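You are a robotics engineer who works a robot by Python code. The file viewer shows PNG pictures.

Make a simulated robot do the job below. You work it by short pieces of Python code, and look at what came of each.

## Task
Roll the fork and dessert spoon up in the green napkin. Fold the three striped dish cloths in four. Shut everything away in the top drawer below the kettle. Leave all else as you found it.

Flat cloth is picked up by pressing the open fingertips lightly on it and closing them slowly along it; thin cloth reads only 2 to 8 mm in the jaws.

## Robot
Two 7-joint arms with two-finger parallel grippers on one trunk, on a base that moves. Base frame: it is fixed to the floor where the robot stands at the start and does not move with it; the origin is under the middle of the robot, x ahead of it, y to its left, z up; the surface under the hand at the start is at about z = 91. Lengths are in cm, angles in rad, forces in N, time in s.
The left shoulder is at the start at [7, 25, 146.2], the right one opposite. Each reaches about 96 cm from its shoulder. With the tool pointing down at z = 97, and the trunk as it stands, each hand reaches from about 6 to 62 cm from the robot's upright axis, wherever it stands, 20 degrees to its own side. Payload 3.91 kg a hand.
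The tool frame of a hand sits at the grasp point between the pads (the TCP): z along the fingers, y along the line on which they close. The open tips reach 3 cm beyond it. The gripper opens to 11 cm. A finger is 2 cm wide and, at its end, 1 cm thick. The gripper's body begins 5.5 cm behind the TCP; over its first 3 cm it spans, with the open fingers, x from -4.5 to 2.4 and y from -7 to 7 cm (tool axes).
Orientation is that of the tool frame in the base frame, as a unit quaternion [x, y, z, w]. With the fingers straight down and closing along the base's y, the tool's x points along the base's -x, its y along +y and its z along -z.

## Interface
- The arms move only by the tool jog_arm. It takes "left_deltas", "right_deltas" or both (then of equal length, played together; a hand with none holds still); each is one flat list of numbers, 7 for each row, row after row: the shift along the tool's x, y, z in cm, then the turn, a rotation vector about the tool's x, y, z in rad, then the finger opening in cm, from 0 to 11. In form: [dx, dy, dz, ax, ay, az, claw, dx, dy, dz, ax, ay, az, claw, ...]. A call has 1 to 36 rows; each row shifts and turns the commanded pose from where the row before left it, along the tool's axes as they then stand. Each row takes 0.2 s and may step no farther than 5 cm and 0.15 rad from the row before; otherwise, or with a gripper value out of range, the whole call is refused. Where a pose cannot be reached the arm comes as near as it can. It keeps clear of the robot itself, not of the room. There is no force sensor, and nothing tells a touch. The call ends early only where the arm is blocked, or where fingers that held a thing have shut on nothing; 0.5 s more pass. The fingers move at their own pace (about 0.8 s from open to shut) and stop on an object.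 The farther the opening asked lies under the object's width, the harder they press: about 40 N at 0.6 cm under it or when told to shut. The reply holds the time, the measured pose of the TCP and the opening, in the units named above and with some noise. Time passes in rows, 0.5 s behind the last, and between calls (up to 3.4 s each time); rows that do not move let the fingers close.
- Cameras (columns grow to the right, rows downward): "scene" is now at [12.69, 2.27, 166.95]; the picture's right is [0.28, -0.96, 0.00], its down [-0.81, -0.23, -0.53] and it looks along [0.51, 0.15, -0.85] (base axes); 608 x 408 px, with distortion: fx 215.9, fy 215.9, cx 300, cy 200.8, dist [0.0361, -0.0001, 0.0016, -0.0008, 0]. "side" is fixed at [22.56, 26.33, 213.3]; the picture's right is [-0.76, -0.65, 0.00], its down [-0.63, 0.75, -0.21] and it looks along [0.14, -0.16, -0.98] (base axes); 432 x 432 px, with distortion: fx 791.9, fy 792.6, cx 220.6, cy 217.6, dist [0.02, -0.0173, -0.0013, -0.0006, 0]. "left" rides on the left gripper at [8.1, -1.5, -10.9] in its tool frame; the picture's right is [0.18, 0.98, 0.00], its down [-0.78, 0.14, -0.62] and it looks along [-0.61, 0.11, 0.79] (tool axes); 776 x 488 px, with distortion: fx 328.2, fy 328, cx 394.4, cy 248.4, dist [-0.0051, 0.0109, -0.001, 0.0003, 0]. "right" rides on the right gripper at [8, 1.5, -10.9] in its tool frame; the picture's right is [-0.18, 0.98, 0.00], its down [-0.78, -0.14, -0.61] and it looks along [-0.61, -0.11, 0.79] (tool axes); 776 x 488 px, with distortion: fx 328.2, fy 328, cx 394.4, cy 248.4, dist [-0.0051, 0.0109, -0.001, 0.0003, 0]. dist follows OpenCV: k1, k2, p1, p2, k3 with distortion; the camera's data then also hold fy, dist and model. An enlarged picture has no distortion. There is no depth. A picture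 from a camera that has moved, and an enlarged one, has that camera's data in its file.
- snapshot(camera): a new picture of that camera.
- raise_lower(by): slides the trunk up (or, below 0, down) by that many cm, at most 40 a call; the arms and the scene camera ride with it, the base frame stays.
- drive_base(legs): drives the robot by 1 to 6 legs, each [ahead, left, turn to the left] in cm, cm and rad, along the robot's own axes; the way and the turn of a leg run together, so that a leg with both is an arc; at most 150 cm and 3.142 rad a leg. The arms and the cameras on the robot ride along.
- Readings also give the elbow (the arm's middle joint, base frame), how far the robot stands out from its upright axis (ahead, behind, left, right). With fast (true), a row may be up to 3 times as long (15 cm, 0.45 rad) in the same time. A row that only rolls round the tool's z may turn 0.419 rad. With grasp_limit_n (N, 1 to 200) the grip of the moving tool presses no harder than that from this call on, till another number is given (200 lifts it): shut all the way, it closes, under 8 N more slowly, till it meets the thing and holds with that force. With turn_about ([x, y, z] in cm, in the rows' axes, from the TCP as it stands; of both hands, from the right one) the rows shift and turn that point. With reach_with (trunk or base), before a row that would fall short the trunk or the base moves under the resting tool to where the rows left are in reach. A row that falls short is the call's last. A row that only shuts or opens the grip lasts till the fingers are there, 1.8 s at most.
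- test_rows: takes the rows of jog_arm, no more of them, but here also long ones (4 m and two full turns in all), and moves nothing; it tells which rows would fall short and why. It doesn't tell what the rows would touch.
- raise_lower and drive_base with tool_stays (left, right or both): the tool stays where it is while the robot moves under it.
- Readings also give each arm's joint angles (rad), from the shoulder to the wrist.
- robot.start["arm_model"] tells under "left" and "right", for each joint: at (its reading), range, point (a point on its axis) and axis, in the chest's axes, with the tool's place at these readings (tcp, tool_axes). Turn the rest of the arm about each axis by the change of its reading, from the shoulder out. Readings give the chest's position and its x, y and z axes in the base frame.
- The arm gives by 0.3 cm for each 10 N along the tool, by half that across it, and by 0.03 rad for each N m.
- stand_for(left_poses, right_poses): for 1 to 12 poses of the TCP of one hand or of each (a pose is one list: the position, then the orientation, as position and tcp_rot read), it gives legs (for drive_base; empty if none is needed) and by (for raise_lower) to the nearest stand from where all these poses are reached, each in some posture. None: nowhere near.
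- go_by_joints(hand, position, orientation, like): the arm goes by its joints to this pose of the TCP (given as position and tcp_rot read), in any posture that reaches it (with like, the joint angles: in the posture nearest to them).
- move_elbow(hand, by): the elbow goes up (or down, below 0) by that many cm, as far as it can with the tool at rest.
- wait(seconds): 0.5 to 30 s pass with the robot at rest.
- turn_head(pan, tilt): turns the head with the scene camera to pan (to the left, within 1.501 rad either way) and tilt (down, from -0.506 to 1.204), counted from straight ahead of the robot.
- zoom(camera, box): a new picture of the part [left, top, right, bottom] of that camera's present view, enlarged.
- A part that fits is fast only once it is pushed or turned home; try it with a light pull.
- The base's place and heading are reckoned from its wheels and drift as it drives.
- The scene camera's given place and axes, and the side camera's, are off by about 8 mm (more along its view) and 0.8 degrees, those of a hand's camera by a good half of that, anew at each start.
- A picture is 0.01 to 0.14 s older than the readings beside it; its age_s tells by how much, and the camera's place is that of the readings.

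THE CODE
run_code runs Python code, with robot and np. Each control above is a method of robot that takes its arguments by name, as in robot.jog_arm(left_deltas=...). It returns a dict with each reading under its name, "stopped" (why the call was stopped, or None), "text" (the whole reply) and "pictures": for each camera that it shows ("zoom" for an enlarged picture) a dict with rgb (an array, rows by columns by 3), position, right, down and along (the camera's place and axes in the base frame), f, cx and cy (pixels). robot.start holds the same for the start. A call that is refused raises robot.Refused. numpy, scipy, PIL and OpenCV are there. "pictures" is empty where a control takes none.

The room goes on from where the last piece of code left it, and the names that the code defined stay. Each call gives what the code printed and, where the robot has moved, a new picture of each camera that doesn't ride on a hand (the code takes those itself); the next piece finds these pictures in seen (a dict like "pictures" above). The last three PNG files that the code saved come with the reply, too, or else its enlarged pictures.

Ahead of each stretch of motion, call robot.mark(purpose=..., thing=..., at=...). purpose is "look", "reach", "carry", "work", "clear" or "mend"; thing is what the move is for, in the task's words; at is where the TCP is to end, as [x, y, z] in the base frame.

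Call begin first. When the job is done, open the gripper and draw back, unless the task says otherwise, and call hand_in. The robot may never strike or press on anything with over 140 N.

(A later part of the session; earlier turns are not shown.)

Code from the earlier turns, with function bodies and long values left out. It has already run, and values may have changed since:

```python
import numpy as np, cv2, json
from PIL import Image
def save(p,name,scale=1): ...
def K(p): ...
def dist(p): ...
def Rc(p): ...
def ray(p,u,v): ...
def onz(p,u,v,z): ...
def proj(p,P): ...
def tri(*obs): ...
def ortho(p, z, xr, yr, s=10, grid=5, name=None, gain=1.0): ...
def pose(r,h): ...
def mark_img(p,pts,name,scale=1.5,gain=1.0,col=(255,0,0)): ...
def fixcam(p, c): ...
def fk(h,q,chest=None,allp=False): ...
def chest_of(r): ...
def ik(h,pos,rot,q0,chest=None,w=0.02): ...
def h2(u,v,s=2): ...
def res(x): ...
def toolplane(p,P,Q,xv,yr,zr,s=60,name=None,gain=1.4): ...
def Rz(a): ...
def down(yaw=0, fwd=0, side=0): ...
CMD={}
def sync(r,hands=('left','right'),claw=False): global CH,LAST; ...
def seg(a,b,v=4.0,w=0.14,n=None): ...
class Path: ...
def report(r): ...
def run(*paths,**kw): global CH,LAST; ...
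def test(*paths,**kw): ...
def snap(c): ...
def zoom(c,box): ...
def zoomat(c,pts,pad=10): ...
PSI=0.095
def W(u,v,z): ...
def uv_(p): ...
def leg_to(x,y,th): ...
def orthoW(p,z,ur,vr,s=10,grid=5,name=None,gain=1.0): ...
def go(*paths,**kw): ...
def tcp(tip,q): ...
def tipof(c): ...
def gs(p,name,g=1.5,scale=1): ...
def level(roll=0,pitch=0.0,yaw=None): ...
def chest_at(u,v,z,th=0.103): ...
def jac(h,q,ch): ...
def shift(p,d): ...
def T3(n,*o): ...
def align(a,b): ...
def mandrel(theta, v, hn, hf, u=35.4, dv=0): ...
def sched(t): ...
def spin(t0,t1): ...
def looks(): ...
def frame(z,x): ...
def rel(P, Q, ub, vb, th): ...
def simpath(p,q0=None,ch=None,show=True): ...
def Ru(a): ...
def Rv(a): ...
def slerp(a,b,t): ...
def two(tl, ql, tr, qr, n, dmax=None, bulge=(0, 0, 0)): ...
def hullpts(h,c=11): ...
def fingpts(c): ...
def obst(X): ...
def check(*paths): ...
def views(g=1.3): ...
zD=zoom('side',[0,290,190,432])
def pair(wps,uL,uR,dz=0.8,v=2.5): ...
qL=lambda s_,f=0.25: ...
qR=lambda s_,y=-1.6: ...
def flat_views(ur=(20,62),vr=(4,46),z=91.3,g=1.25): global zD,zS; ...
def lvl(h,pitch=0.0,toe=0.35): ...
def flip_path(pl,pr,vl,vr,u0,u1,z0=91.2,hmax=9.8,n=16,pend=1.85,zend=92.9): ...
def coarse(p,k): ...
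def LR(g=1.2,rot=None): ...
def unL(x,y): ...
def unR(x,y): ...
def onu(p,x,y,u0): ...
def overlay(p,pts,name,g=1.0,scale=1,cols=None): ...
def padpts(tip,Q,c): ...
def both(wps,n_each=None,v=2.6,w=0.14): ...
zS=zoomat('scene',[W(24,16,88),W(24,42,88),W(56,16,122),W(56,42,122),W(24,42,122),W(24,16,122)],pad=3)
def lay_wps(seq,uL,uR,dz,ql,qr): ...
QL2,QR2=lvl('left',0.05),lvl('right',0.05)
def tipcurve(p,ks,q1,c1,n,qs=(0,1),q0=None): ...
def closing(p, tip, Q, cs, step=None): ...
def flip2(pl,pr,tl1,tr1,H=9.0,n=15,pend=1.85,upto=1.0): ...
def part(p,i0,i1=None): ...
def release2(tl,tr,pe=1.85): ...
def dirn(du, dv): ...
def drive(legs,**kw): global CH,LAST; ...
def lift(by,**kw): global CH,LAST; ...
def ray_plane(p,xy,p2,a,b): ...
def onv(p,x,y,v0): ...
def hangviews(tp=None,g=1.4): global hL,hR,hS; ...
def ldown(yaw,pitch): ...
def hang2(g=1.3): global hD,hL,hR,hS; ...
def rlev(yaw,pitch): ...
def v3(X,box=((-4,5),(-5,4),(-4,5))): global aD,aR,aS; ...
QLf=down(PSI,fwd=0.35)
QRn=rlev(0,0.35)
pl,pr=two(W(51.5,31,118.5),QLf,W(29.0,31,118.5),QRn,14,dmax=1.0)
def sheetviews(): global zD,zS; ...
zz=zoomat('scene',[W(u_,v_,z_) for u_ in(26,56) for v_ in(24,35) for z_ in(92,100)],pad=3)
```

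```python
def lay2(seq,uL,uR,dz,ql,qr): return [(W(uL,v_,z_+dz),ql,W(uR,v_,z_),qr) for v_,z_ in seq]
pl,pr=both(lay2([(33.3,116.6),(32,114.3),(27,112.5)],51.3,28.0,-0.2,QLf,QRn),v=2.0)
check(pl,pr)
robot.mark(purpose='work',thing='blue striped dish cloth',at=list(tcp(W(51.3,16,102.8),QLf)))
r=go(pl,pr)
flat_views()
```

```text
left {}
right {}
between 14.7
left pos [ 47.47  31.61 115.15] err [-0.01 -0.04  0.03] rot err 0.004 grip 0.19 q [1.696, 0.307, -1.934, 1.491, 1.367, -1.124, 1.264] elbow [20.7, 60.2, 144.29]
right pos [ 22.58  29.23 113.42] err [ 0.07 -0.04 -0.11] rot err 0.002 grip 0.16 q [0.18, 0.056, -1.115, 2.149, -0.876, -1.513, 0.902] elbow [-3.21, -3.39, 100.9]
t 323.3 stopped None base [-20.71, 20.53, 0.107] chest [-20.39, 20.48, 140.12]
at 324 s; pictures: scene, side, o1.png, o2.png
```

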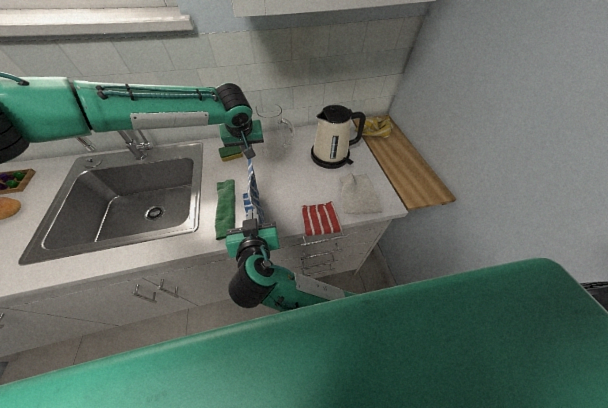

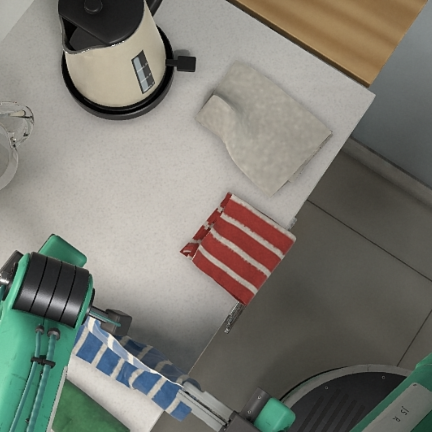

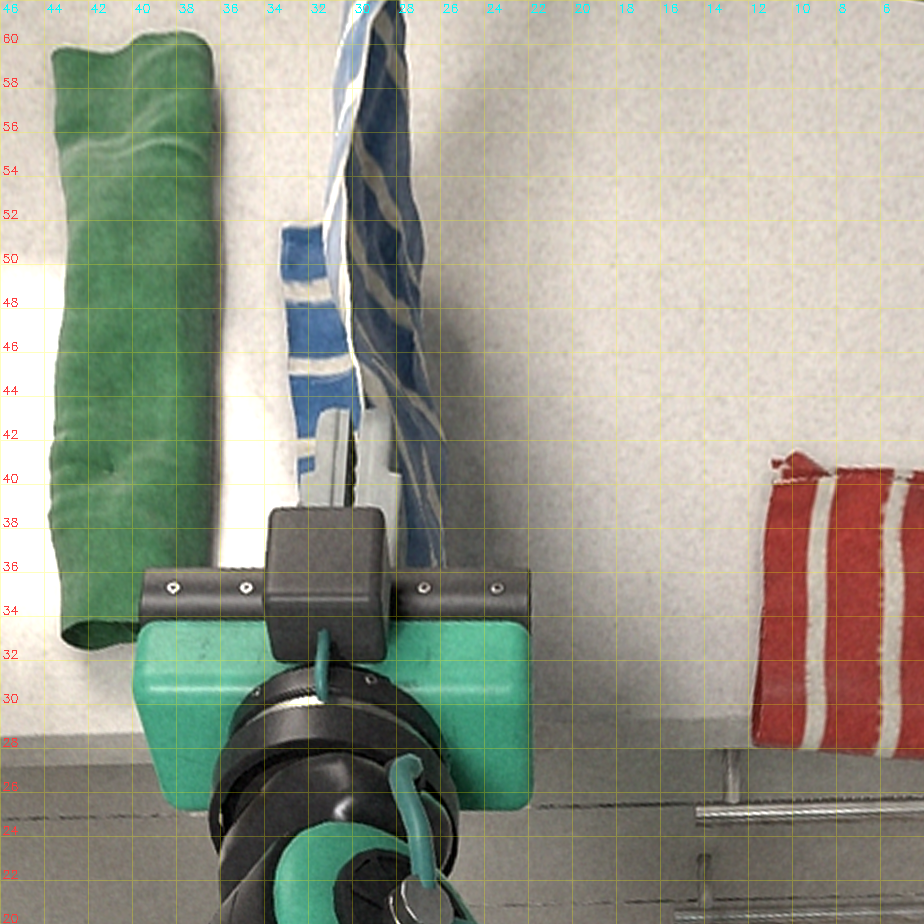

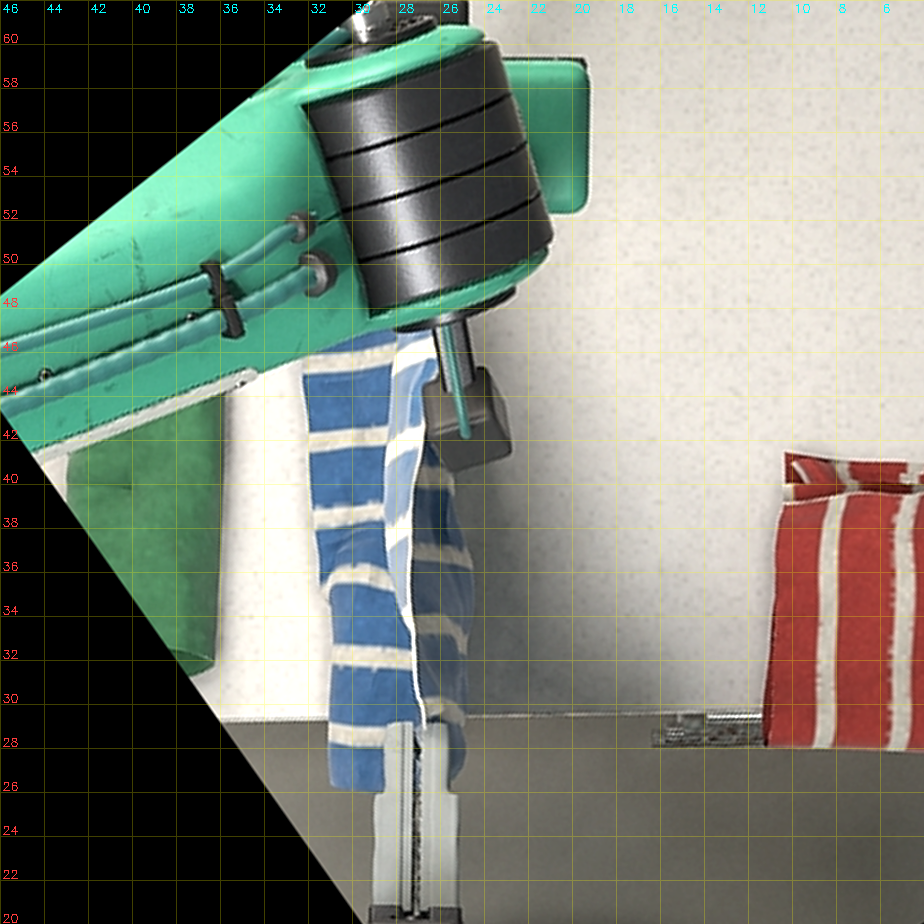

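```python
wps=[(W(52.1,20.6,110.9),QLf,W(28.6,21,111.0),QRn),(W(52.2,17.4,107.2),QLf,W(28.7,17.7,107.3),QRn),(W(52.2,16.0,102.7),QLf,W(28.7,16.0,102.8),QRn)]
pl,pr=both(wps,v=2.2); check(pl,pr)
r=go(pl,pr)
flat_views()
```

```text
left {}
right {}
between 15.1
left pos [ 49.56  20.74 105.62] err [ 0.14 -0.04  0.1 ] rot err 0.004 grip 0.19 q [1.524, 0.01, -1.972, 1.164, 1.321, -1.056, 1.295] elbow [23.39, 48.69, 137.51]
right pos [ 24.28  18.26 103.68] err [ 0.03 -0.12 -0.15] rot err 0.004 grip 0.16 q [0.054, 0.396, -1.018, 2.154, -0.838, -1.26, 1.155] elbow [-6.8, -17.29, 102.71]
t 326.8 stopped None base [-20.71, 20.53, 0.107] chest [-20.37, 20.23, 140.14]
at 327 s; pictures: scene, side, o1.png, o2.png
```

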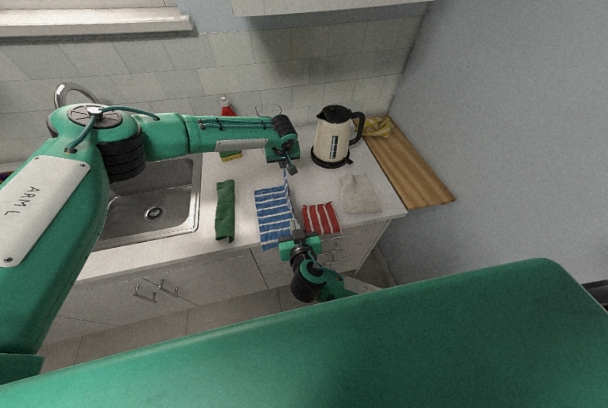

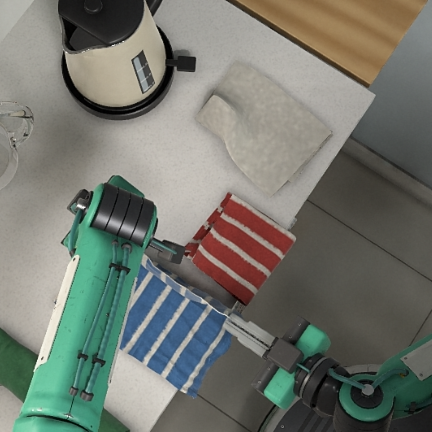

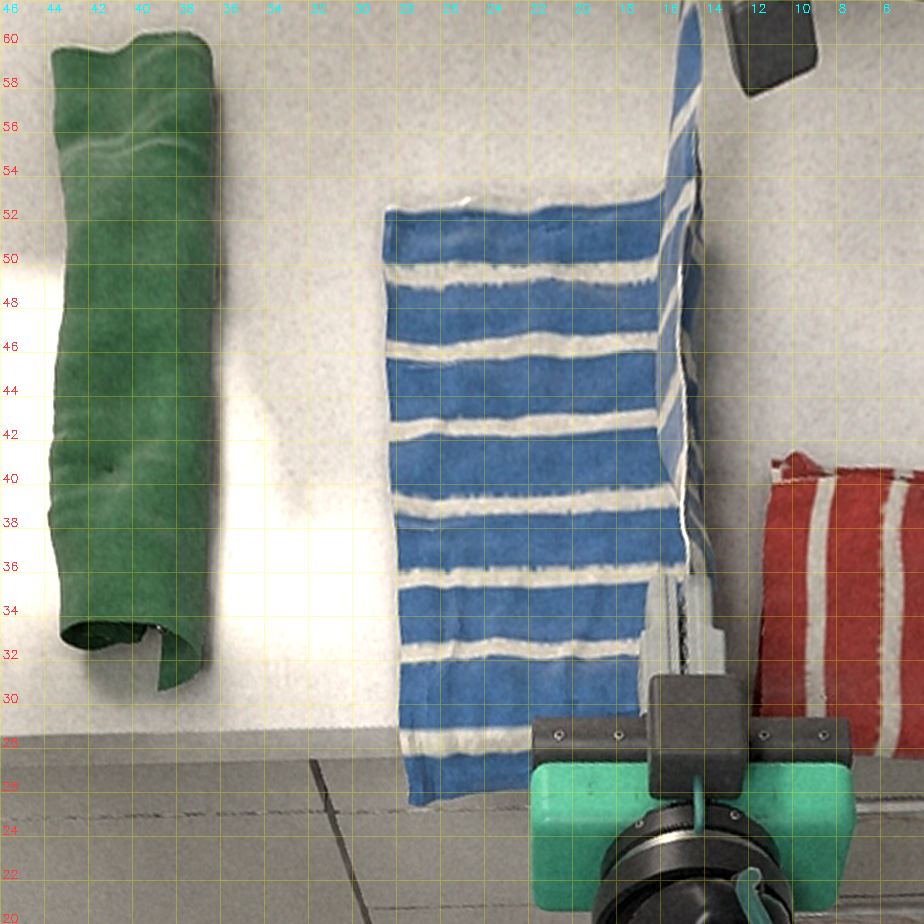

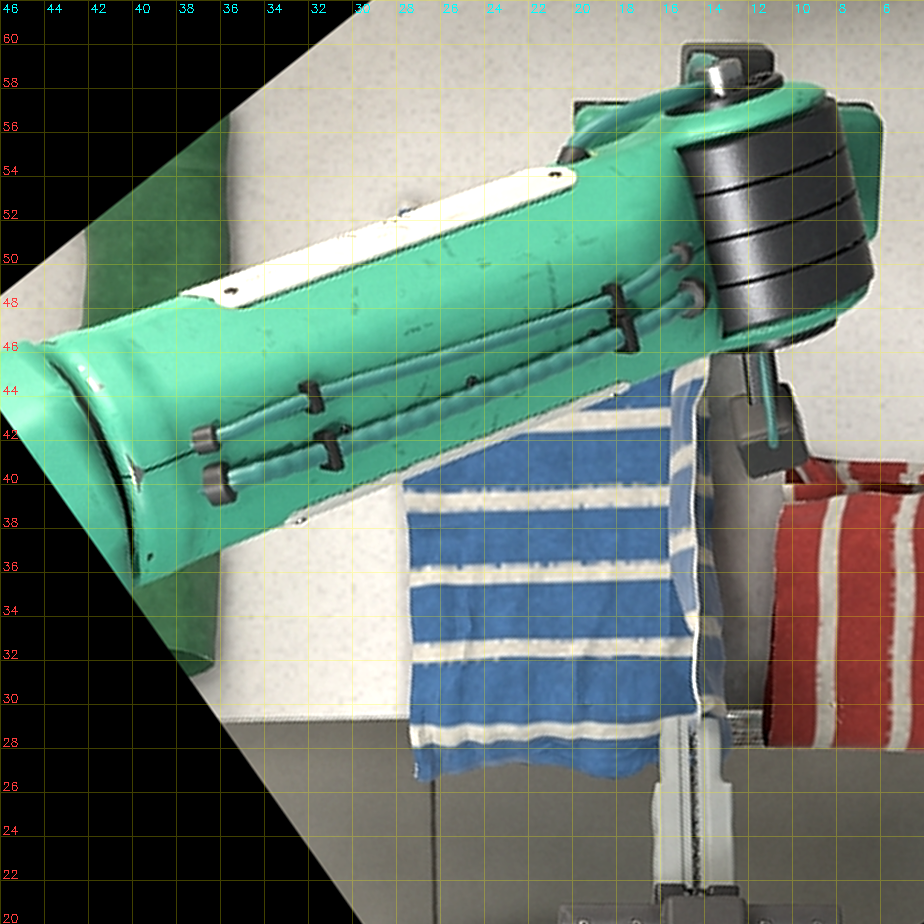

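```python
def qLs(s_): return Ru(-s_)*down(PSI,fwd=0.35)
def qRs(s_): return Ru(-s_)*rlev(0,0.3)
wps=[(W(52.1,19.2,100.2),qLs(0.2),W(28.3,19.2,100.4),qRs(0.4)),
     (W(52.0,22.0,97.3),qLs(0.4),W(27.9,22.0,97.5),qRs(0.85)),
     (W(51.9,24.1,94.9),qLs(0.5),W(27.6,24.1,95.0),qRs(1.2)),
     (W(51.8,25.6,93.0),qLs(0.55),W(27.4,25.5,93.1),qRs(1.45))]
pl,pr=both(wps,v=2.0,w=0.145)
print(len(pl.L)); check(pl,pr); simpath(pl); simpath(pr); test(pl,pr)
X=pl.end[0]+pl.end[1].apply(hullpts('left')); Xu=Rz(-PSI).apply(X); print(Xu[Xu[:,1]>35][:,2].min())
```

```text
12
left {'counter': 4.4}
right {}
between 15.5
[ 1.5   0.07 -1.96  1.2   1.31 -0.98  1.29] e0.0 elbow [ 28.  48. 137.] wrist [ 45.  18. 122.]
[ 1.46  0.18 -1.94  1.27  1.28 -0.85  1.29] e0.0 elbow [ 27.  53. 135.] wrist [ 45.  23. 120.]
[ 1.42  0.25 -1.92  1.29  1.28 -0.74  1.27] e0.0 elbow [ 27.  55. 134.] wrist [ 45.  27. 118.]
[ 1.37  0.31 -1.9   1.31  1.3  -0.63  1.22] e0.0 elbow [ 26.  58. 132.] wrist [ 44.  30. 116.]
[ 1.33  0.36 -1.89  1.3   1.33 -0.55  1.16] e0.0 elbow [ 25.  60. 130.] wrist [ 44.  33. 114.]
[ 1.28  0.39 -1.87  1.28  1.39 -0.48  1.06] e0.0 elbow [ 24.  61. 129.] wrist [ 44.  35. 112.]
[ 1.25  0.41 -1.86  1.27  1.43 -0.45  1.  ] e0.0 elbow [ 23.  61. 128.] wrist [ 44.  36. 111.]
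[ 0.08  0.35 -1.06  2.09 -0.9  -1.31  1.07] e0.0 elbow [ -8. -15. 102.] wrist [  8.  18. 109.]
[ 0.11  0.28 -1.14  1.97 -1.03 -1.39  0.91] e0.0 elbow [ -6. -12. 102.] wrist [  7.  22. 106.]
[ 0.14  0.23 -1.2   1.87 -1.1  -1.45  0.76] e0.0 elbow [ -5. -10. 101.] wrist [  7.  24. 104.]
[ 0.16  0.18 -1.24  1.77 -1.16 -1.51  0.61] e0.0 elbow [ -5.  -8. 101.] wrist [  7.  27. 102.]
[ 0.18  0.13 -1.29  1.64 -1.22 -1.56  0.47] e0.0 elbow [ -4.  -6. 101.] wrist [ 7. 29. 99.]
[ 0.2   0.08 -1.33  1.51 -1.28 -1.6   0.33] e0.0 elbow [ -3.  -4. 101.] wrist [ 6. 31. 96.]
[ 0.21  0.06 -1.36  1.43 -1.31 -1.62  0.26] e0.0 elbow [ -3.  -3. 101.] wrist [ 6. 32. 94.]
every row is in reach
95.44672562386206
at 327 s; pictures: scene, side
```

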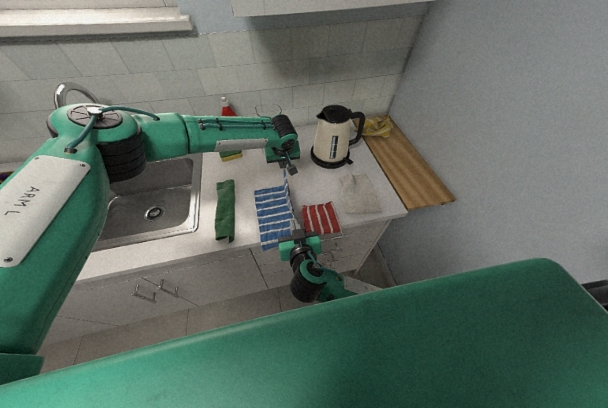

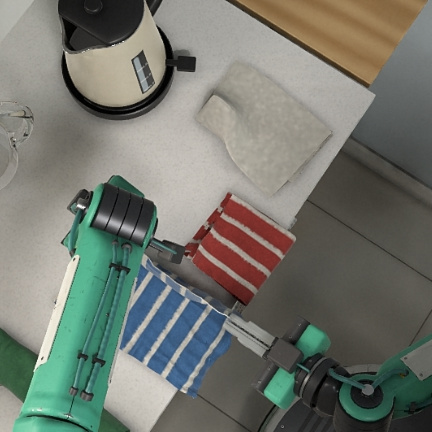

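```python
wps[2]=(wps[2][0],qLs(0.46),wps[2][2],wps[2][3]); wps[3]=(wps[3][0],qLs(0.5),wps[3][2],wps[3][3])
pl,pr=both(wps,v=2.0,w=0.145)
r=go(pl,pr); flat_views(); LR()
```

```text
left pos [48.09 31.64 95.5 ] err [ 0.1  -0.01  0.03] rot err 0.005 grip 0.19 q [1.283, 0.391, -1.897, 1.285, 1.353, -0.478, 1.101] elbow [17.89, 63.1, 128.89]
right pos [21.98 28.53 93.05] err [ 0.06 -0.06 -0.16] rot err 0.006 grip 0.16 q [0.206, 0.065, -1.356, 1.443, -1.307, -1.623, 0.264] elbow [-2.6, -3.6, 101.09]
t 330.8 stopped None base [-20.71, 20.53, 0.107] chest [-20.39, 20.42, 140.21]
at 331 s; pictures: scene, side, o1.png, o2.png, LR.png
```

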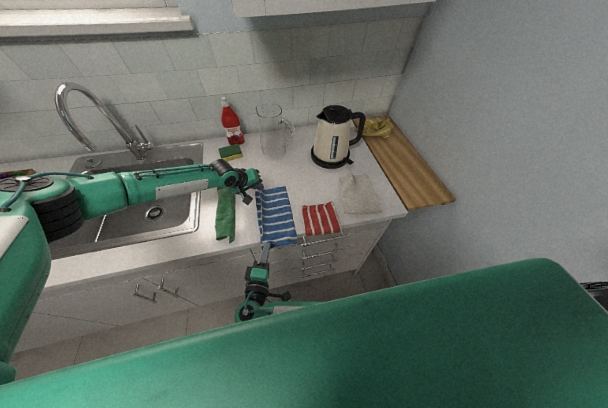

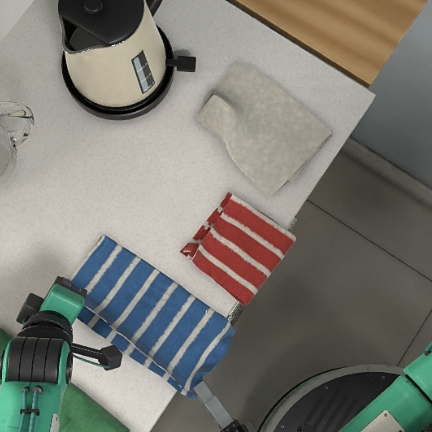

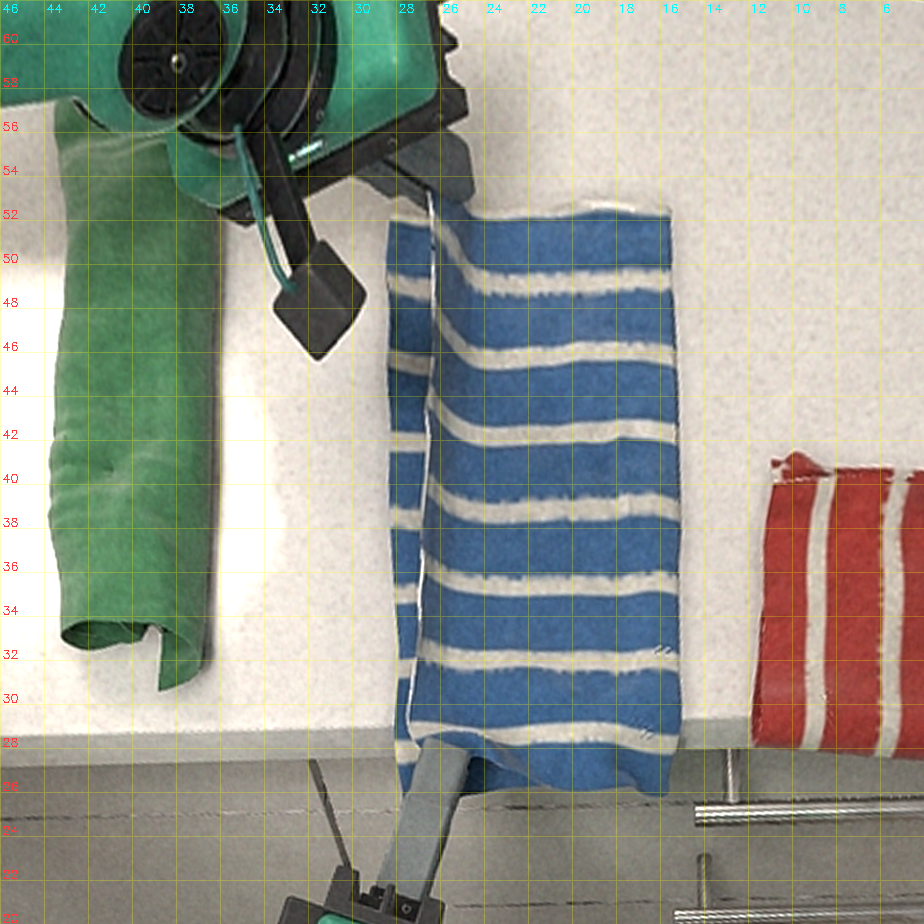

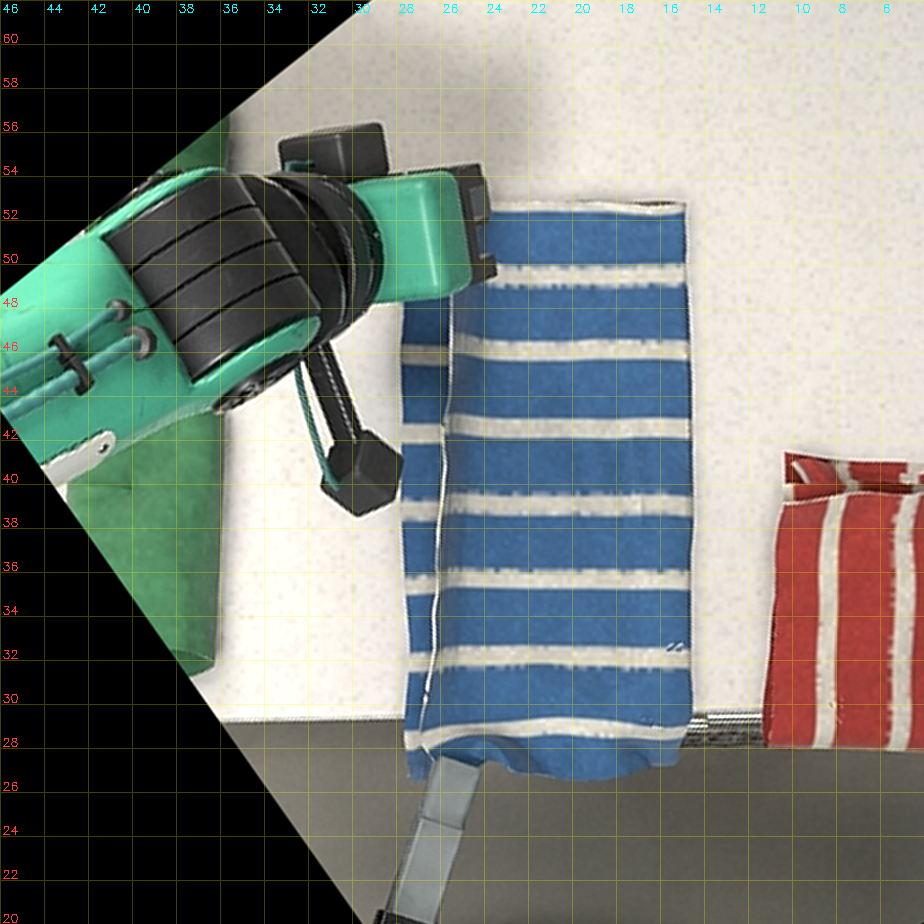

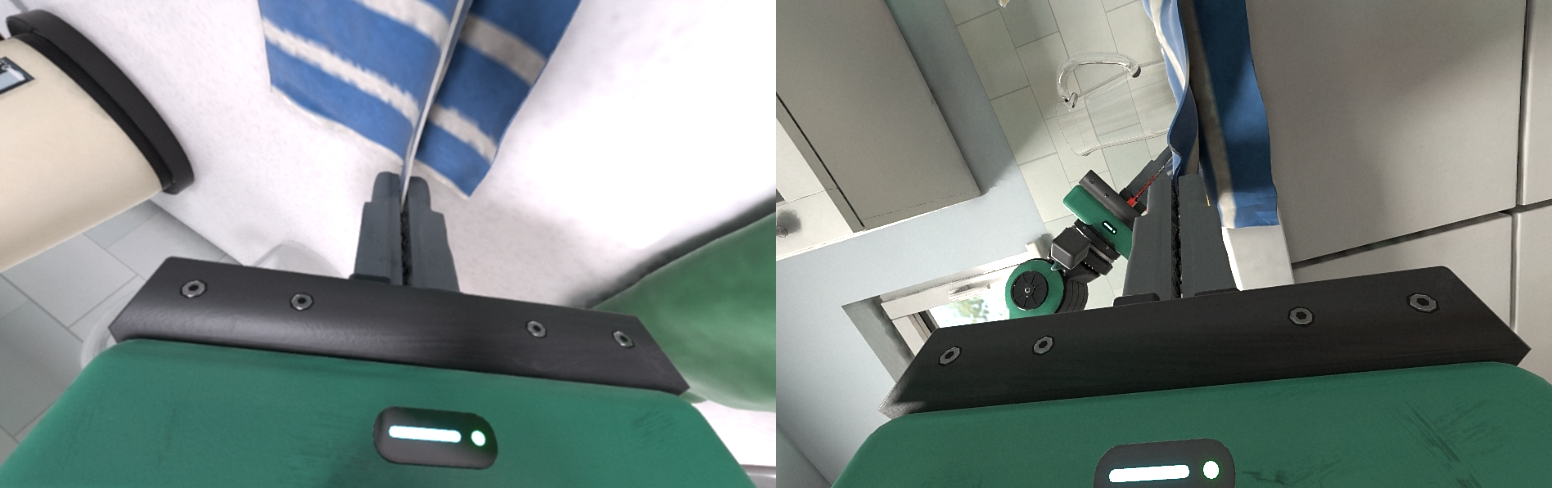

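```python
ql,qr=qLs(0.5),qRs(1.5)
pl,pr=both([(W(51.8,26.2,92.1),ql,W(27.3,26.1,91.9),qr)],v=0.7)
for du,dv,dz,c in[(0,0.15,0.1,1.2),(0,0.4,0.45,2.3),(0,0.9,1.0,3.0),(0,1.6,2.2,3.2),(-0.5,2.2,4.5,3.4)]: pl.to(tcp(W(51.8+du,26.2+dv,92.1+dz),ql),ql,c,n=1)
for du,dv,dz,c in[(-0.1,0.05,0.1,1.0),(-0.25,0.1,0.1,1.8),(-0.8,0.2,0.0,2.4),(-2.0,0.4,-0.2,3.0),(-3.5,0.2,-0.5,3.6)]: pr.to(tcp(W(27.3+du,26.1+dv,91.9+dz),qr),qr,c,n=1)
tipcurve(pr,[tipof(pr.end),W(23,22,90.8),W(24,17.6,90.5)],QR2,6.5,9)
print((ql.inv()*QL2).magnitude())
tipcurve(pl,[tipof(pl.end),W(47,30,101),W(38,30,101.5),W(29,29.5,99),W(24.3,28,94),W(23.8,27.3,90.1)],QL2,6.5,18)
test(pl,pr); simpath(pl); check(pl,pr)
```

```text
2.3709781651708592
every row is in reach
[ 1.27  0.39 -1.89  1.26  1.39 -0.48  1.06] e0.0 elbow [ 24.  61. 128.] wrist [ 44.  36. 111.]
[ 1.3   0.44 -1.89  1.31  1.41 -0.49  1.04] e0.0 elbow [ 23.  63. 130.] wrist [ 44.  38. 112.]
[ 1.39  0.58 -1.92  1.78  0.66 -0.81  1.37] e0.0 elbow [ 22.  68. 133.] wrist [ 34.  36. 119.]
[ 1.33  0.52 -2.12  2.09  0.02 -1.31  1.35] e0.0 elbow [ 22.  66. 131.] wrist [ 18.  33. 114.]
[ 1.19  0.3  -2.46  2.06 -0.46 -1.77  1.12] e0.0 elbow [ 23.  58. 125.] wrist [  6.  33. 103.]
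[ 0.98  0.23 -2.57  1.74 -0.8  -1.8   0.79] e0.0 elbow [ 20.  55. 117.] wrist [ 3. 35. 91.]
left {'counter': 4.0}
right {}
between 6.8
at 331 s; pictures: scene, side
```

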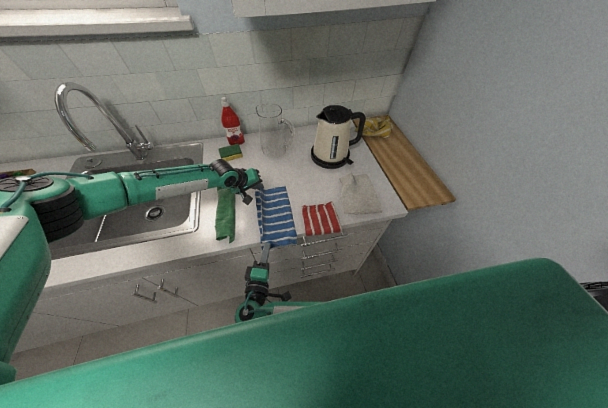

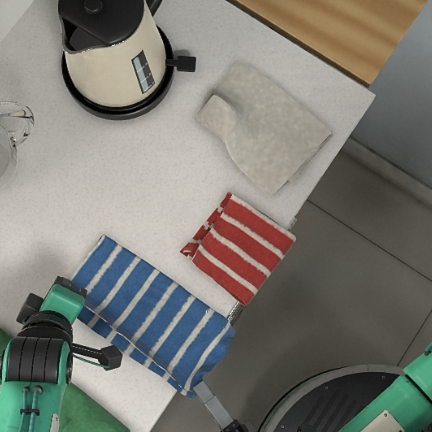

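```python
robot.mark(purpose='reach',thing='blue striped dish cloth',at=list(pl.end[0]))
r=go(pl,pr); flat_views(); LR(rot=1)
```

```text
left pos [18.31 30.04 90.32] err [ 0.11 -0.15  0.08] rot err 0.003 grip 6.5 q [0.808, 0.414, -2.274, 1.74, -1.038, -1.592, 0.616] elbow [7.9, 63.2, 113.6]
right pos [19.51 18.35 90.49] err [-0.01 -0.16 -0.15] rot err 0.006 grip 6.48 q [0.325, 0.588, -1.611, 1.752, -1.37, -1.155, 0.431] elbow [1.7, -23.11, 107.59]
t 336.4 stopped None base [-20.71, 20.53, 0.107] chest [-20.51, 20.32, 140.18]
at 336 s; pictures: scene, side, o1.png, o2.png, LR.png
```

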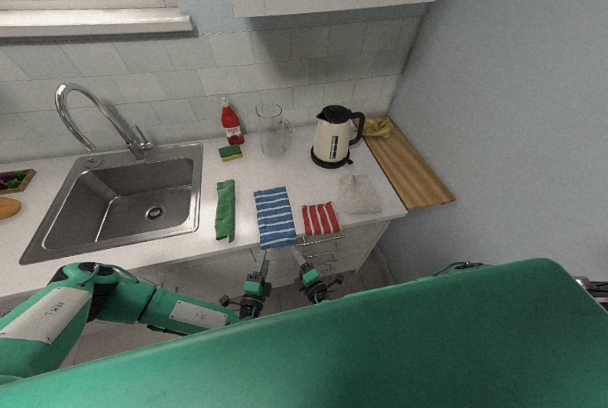

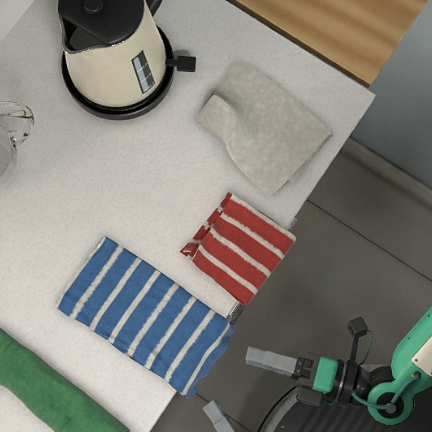

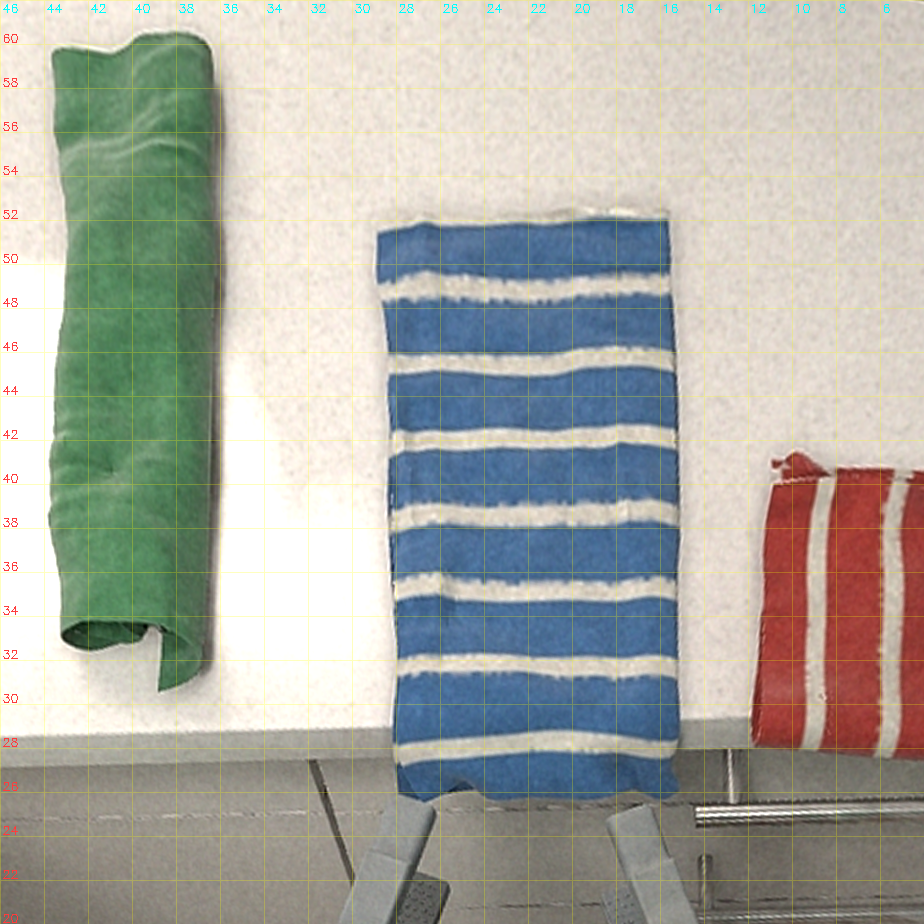

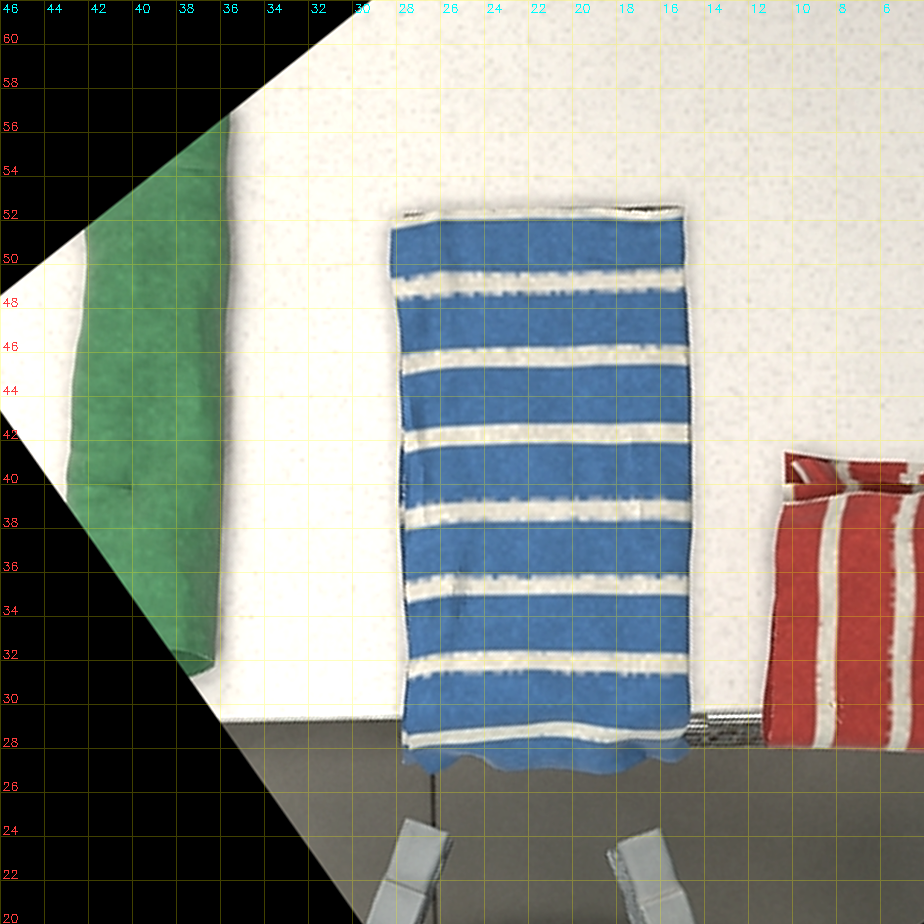

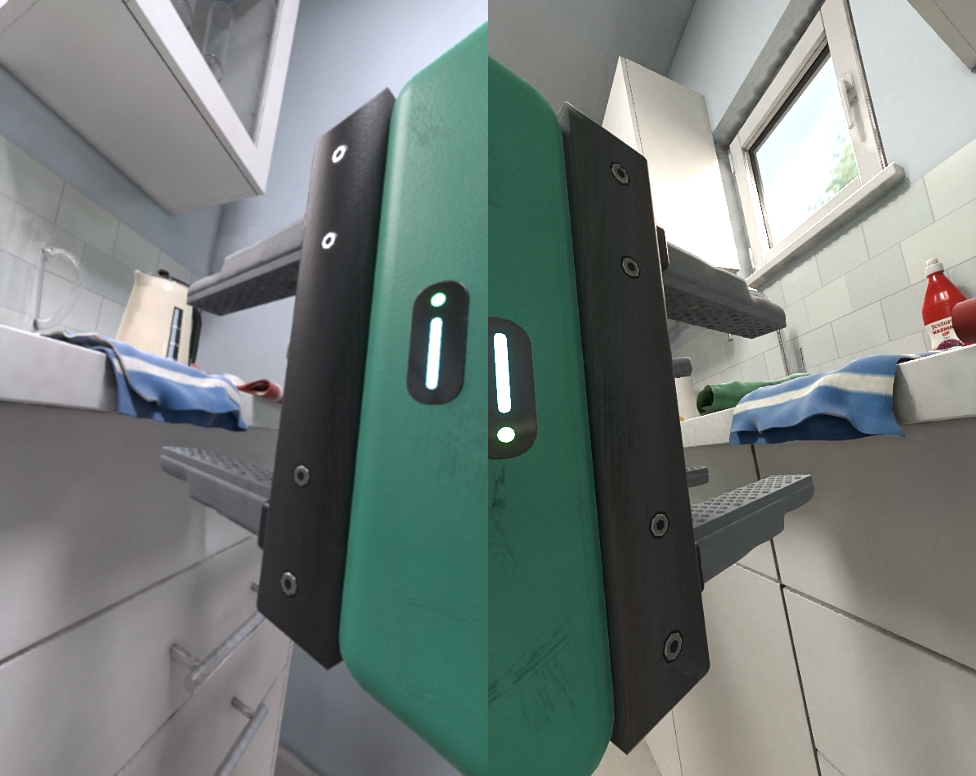

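```python
pts=[W(u_,v_,z_) for u_ in(26,30) for v_ in(14,29) for z_ in(87,92)]
eL=zoomat('left',pts,pad=6); eR=zoomat('right',pts,pad=6)
def rotsave(p,name,k,g=1.3,s=1.3):
    a=np.clip(np.rot90(p['rgb'],k)*g,0,255).astype(np.uint8); im=Image.fromarray(a); im.resize((int(im.width*s),int(im.height*s)),Image.LANCZOS).save(name)
def unrot(p,x,y,k,s=1.3):
    x,y=h2(x,y,s); H,Wd=p['rgb'].shape[:2]
    return (Wd-1-y,x) if k==1 else (y,H-1-x)
rotsave(eL,'a.png',1,1.1); rotsave(eR,'b.png',-1,1.5)
```

```text
at 336 s; pictures: a.png, b.png
```

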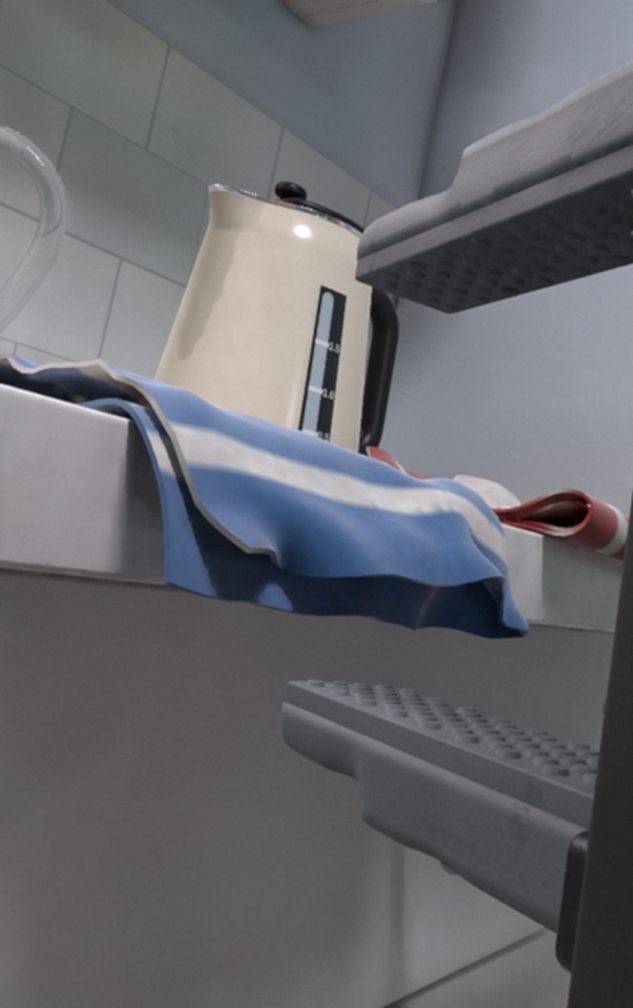

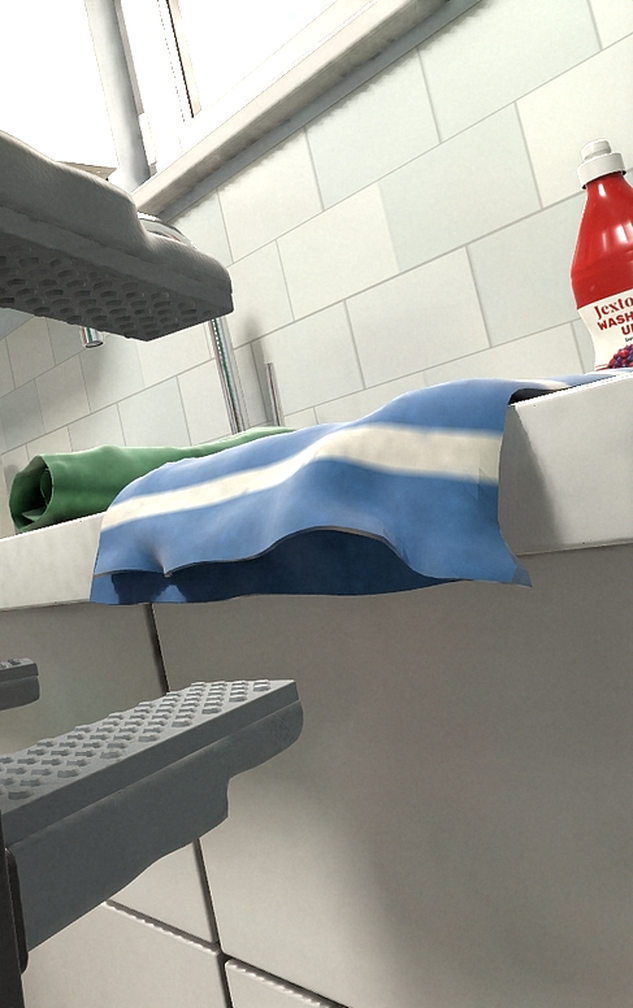

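```python
f=lambda a,b,nm:T3(nm,(eL,*unrot(eL,*a,1)),(eR,*unrot(eR,*b,-1)))
f((166,583),(89,602),'bottom left corner'); f((275,553),(168,575),'top left corner'); f((528,630),(532,586),'crease end'); f((415,630),(368,594),'bottom mid?')
flat=lambda p,k,xy,z:uv_(onz(p,*unrot(p,*xy,k),z)).round(1)
# the counter's front face: lower and upper edge, from each camera
for xy in[(560,550),(620,544)]: print('R face low',[flat(eR,-1,xy,z) for z in(87.6,88,88.4)])
zD=zoomat('side',[W(u_,v_,91) for u_ in(22,33) for v_ in(12,31)],pad=0); orthoW(zD,88.3,(22,33),(12,31),s=50,grid=1,name='o2.png',gain=1.4)
print(uv_(tipof(CMD['left'])),uv_(tipof(CMD['right'])),uv_(eR['position']),uv_(eL['position']))
```

```text
bottom left corner [27.4 28.  88.1] [0.19, 0.19]
top left corner [28.3 24.8 88.8] [0.03, 0.03]
crease end [28.1 14.3 87.7] [0.14, 0.14]
bottom mid? [29.  18.7 87.5] [0.28, 0.28]
R face low [array([36.1, 18. , 87.6]), array([32.3, 16. , 88. ]), array([28.5, 13.9, 88.4])]
R face low [array([36.1, 16.5, 87.6]), array([32.3, 14.7, 88. ]), array([28.5, 12.9, 88.4])]
[23.8 27.3 90.1] [24.  17.6 90.5] [13.99916574  6.05594773 89.93009888] [13.39800042 38.70315413 89.24092583]
at 336 s; pictures: o2.png
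```

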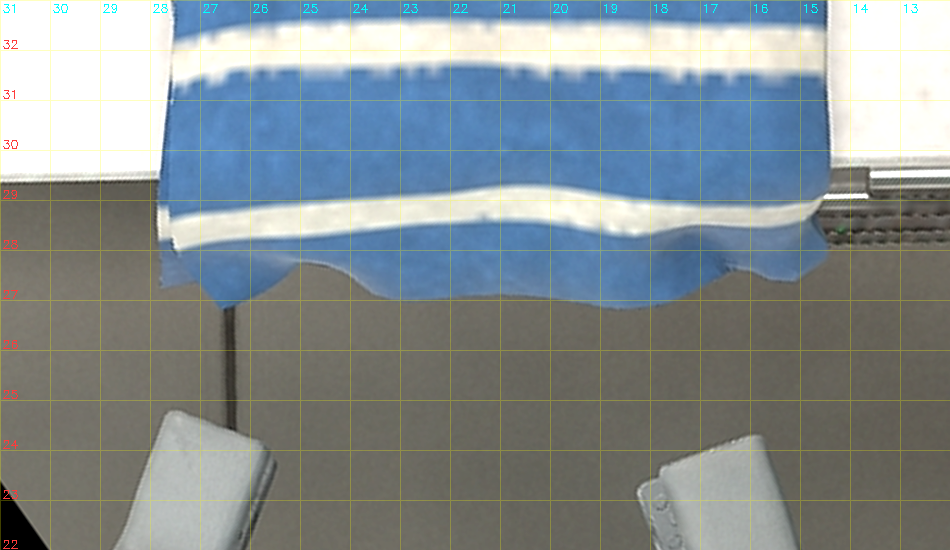

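```python
def scoop(p,Q,uf,v_,dz):
    for du,zl,zu,n in[(-1.2,86.9,93.5,2),(0,87.0,93.5,2),(0,87.9,93.5,1),(-0.45,88.6,93.4,1),(-0.9,89.4,93.3,1),(-1.2,90.2,93.2,1),(-1.3,90.9,93.1,1)]:
        p.to(tcp(W(uf+du,v_,(zl+zu)/2+dz),Q),Q,zu-zl,n=n)
    return p
pl=scoop(Path('left'),QL2,28.3,27.5,-0.45); pr=scoop(Path('right'),QR2,29.1,16.4,0.1)
check(pl,pr)
r=go(pl,pr)
eL=zoomat('left',pts,pad=6); eR=zoomat('right',pts,pad=6); rotsave(eL,'a.png',1,1.1); rotsave(eR,'b.png',-1,1.5)
zD=zoomat('side',[W(u_,v_,91) for u_ in(22,33) for v_ in(12,31)],pad=0); orthoW(zD,91.3,(22,33),(12,31),s=50,grid=1,name='o2.png',gain=1.4)
```

```text
left {}
right {'counter': 7.4}
between 7.8
left pos [21.49 30.54 91.78] err [ 0.12 -0.15  0.09] rot err 0.005 grip 2.21 q [0.777, 0.49, -2.122, 1.756, -1.073, -1.445, 0.571] elbow [6.09, 65.7, 113.79]
right pos [23.34 17.5  92.11] err [-0.07 -0.17 -0.13] rot err 0.009 grip 2.18 q [0.375, 0.621, -1.573, 1.773, -1.312, -1.094, 0.429] elbow [3.29, -24.11, 108.91]
t 338.7 stopped None base [-20.71, 20.53, 0.107] chest [-20.48, 20.33, 140.21]
at 339 s; pictures: scene, side, a.png, b.png, o2.png
```

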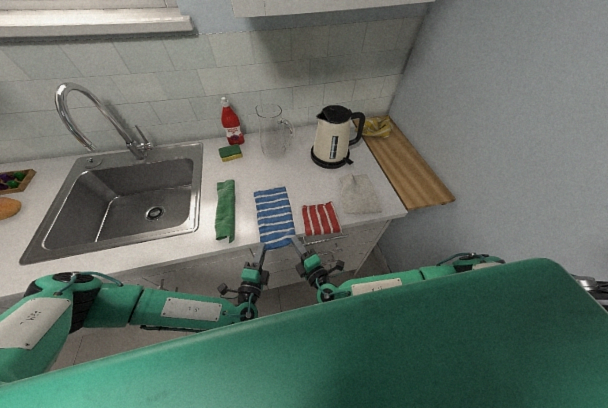

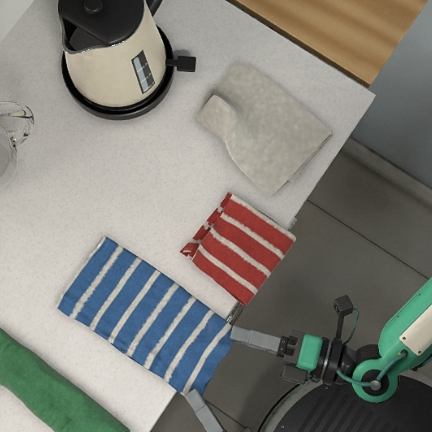

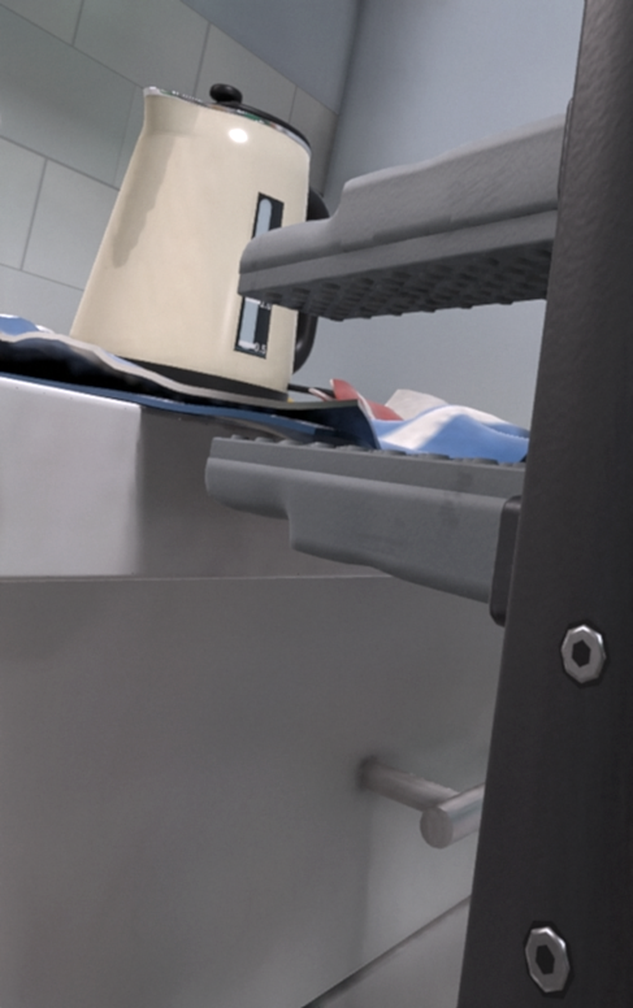

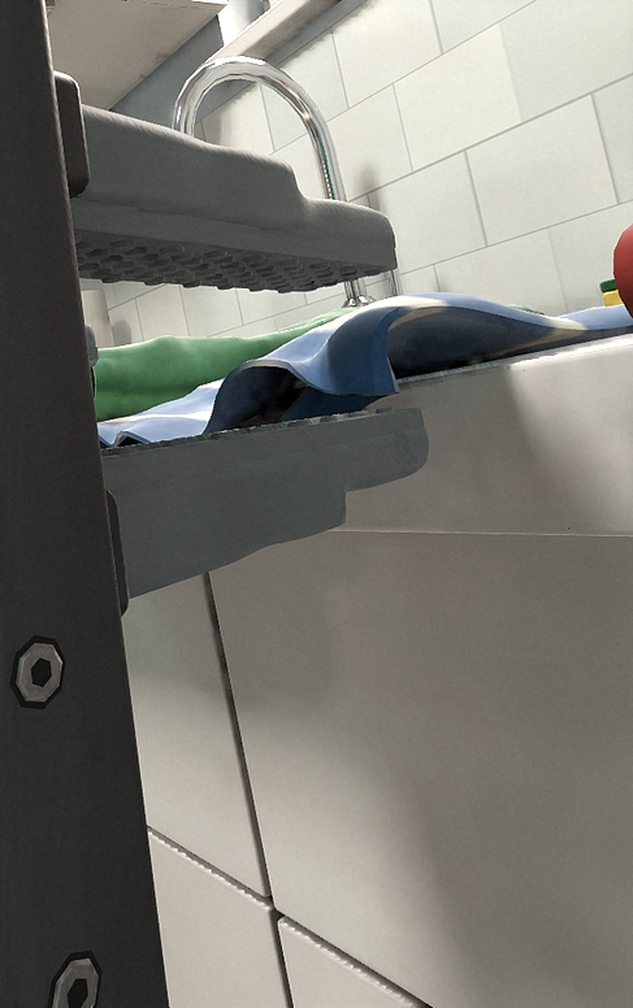

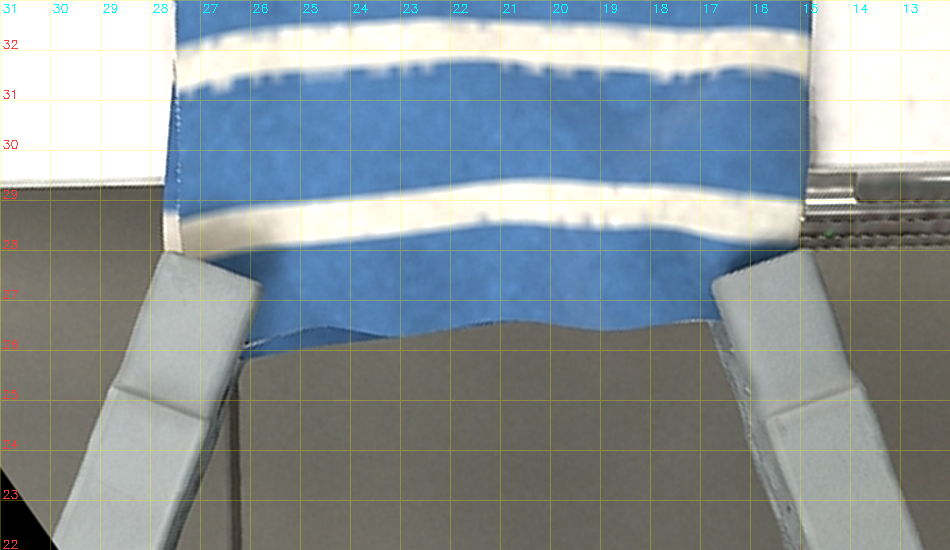

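```python
pl,pr=Path('left'),Path('right')
for c,du in[(1.6,0),(1.0,0.11),(0,0.0),(0,0.11),(0,0)]: pl.to(tcp(W(27.0+du,27.5,90.45+max(c,0.3)/2+0.2),QL2),QL2,c,n=1)
for c,du in[(1.6,-0.1),(1.0,-0.25),(0,-0.35),(0,-0.46),(0,-0.57)]: pr.to(tcp(W(27.8+du,16.45,91.0+max(c,0.3)/2+0.2),QR2),QR2,c,n=1)
r=go(pl,pr)
eL=zoomat('left',pts,pad=6); eR=zoomat('right',pts,pad=6); rotsave(eR,'b.png',-1,1.5)
flat_views()
```

```text
left pos [21.49 30.56 90.94] err [ 0.12 -0.13 -0.  ] rot err 0.003 grip 0.28 q [0.766, 0.483, -2.121, 1.73, -1.084, -1.445, 0.586] elbow [5.9, 65.39, 113.31]
right pos [22.84 17.57 91.26] err [-0.   -0.1  -0.23] rot err 0.005 grip 0.2 q [0.379, 0.611, -1.597, 1.752, -1.328, -1.115, 0.449] elbow [3.4, -23.71, 108.6]
t 339.8 stopped None base [-20.71, 20.53, 0.107] chest [-20.49, 20.33, 140.13]
at 340 s; pictures: scene, side, b.png, o1.png, o2.png
```

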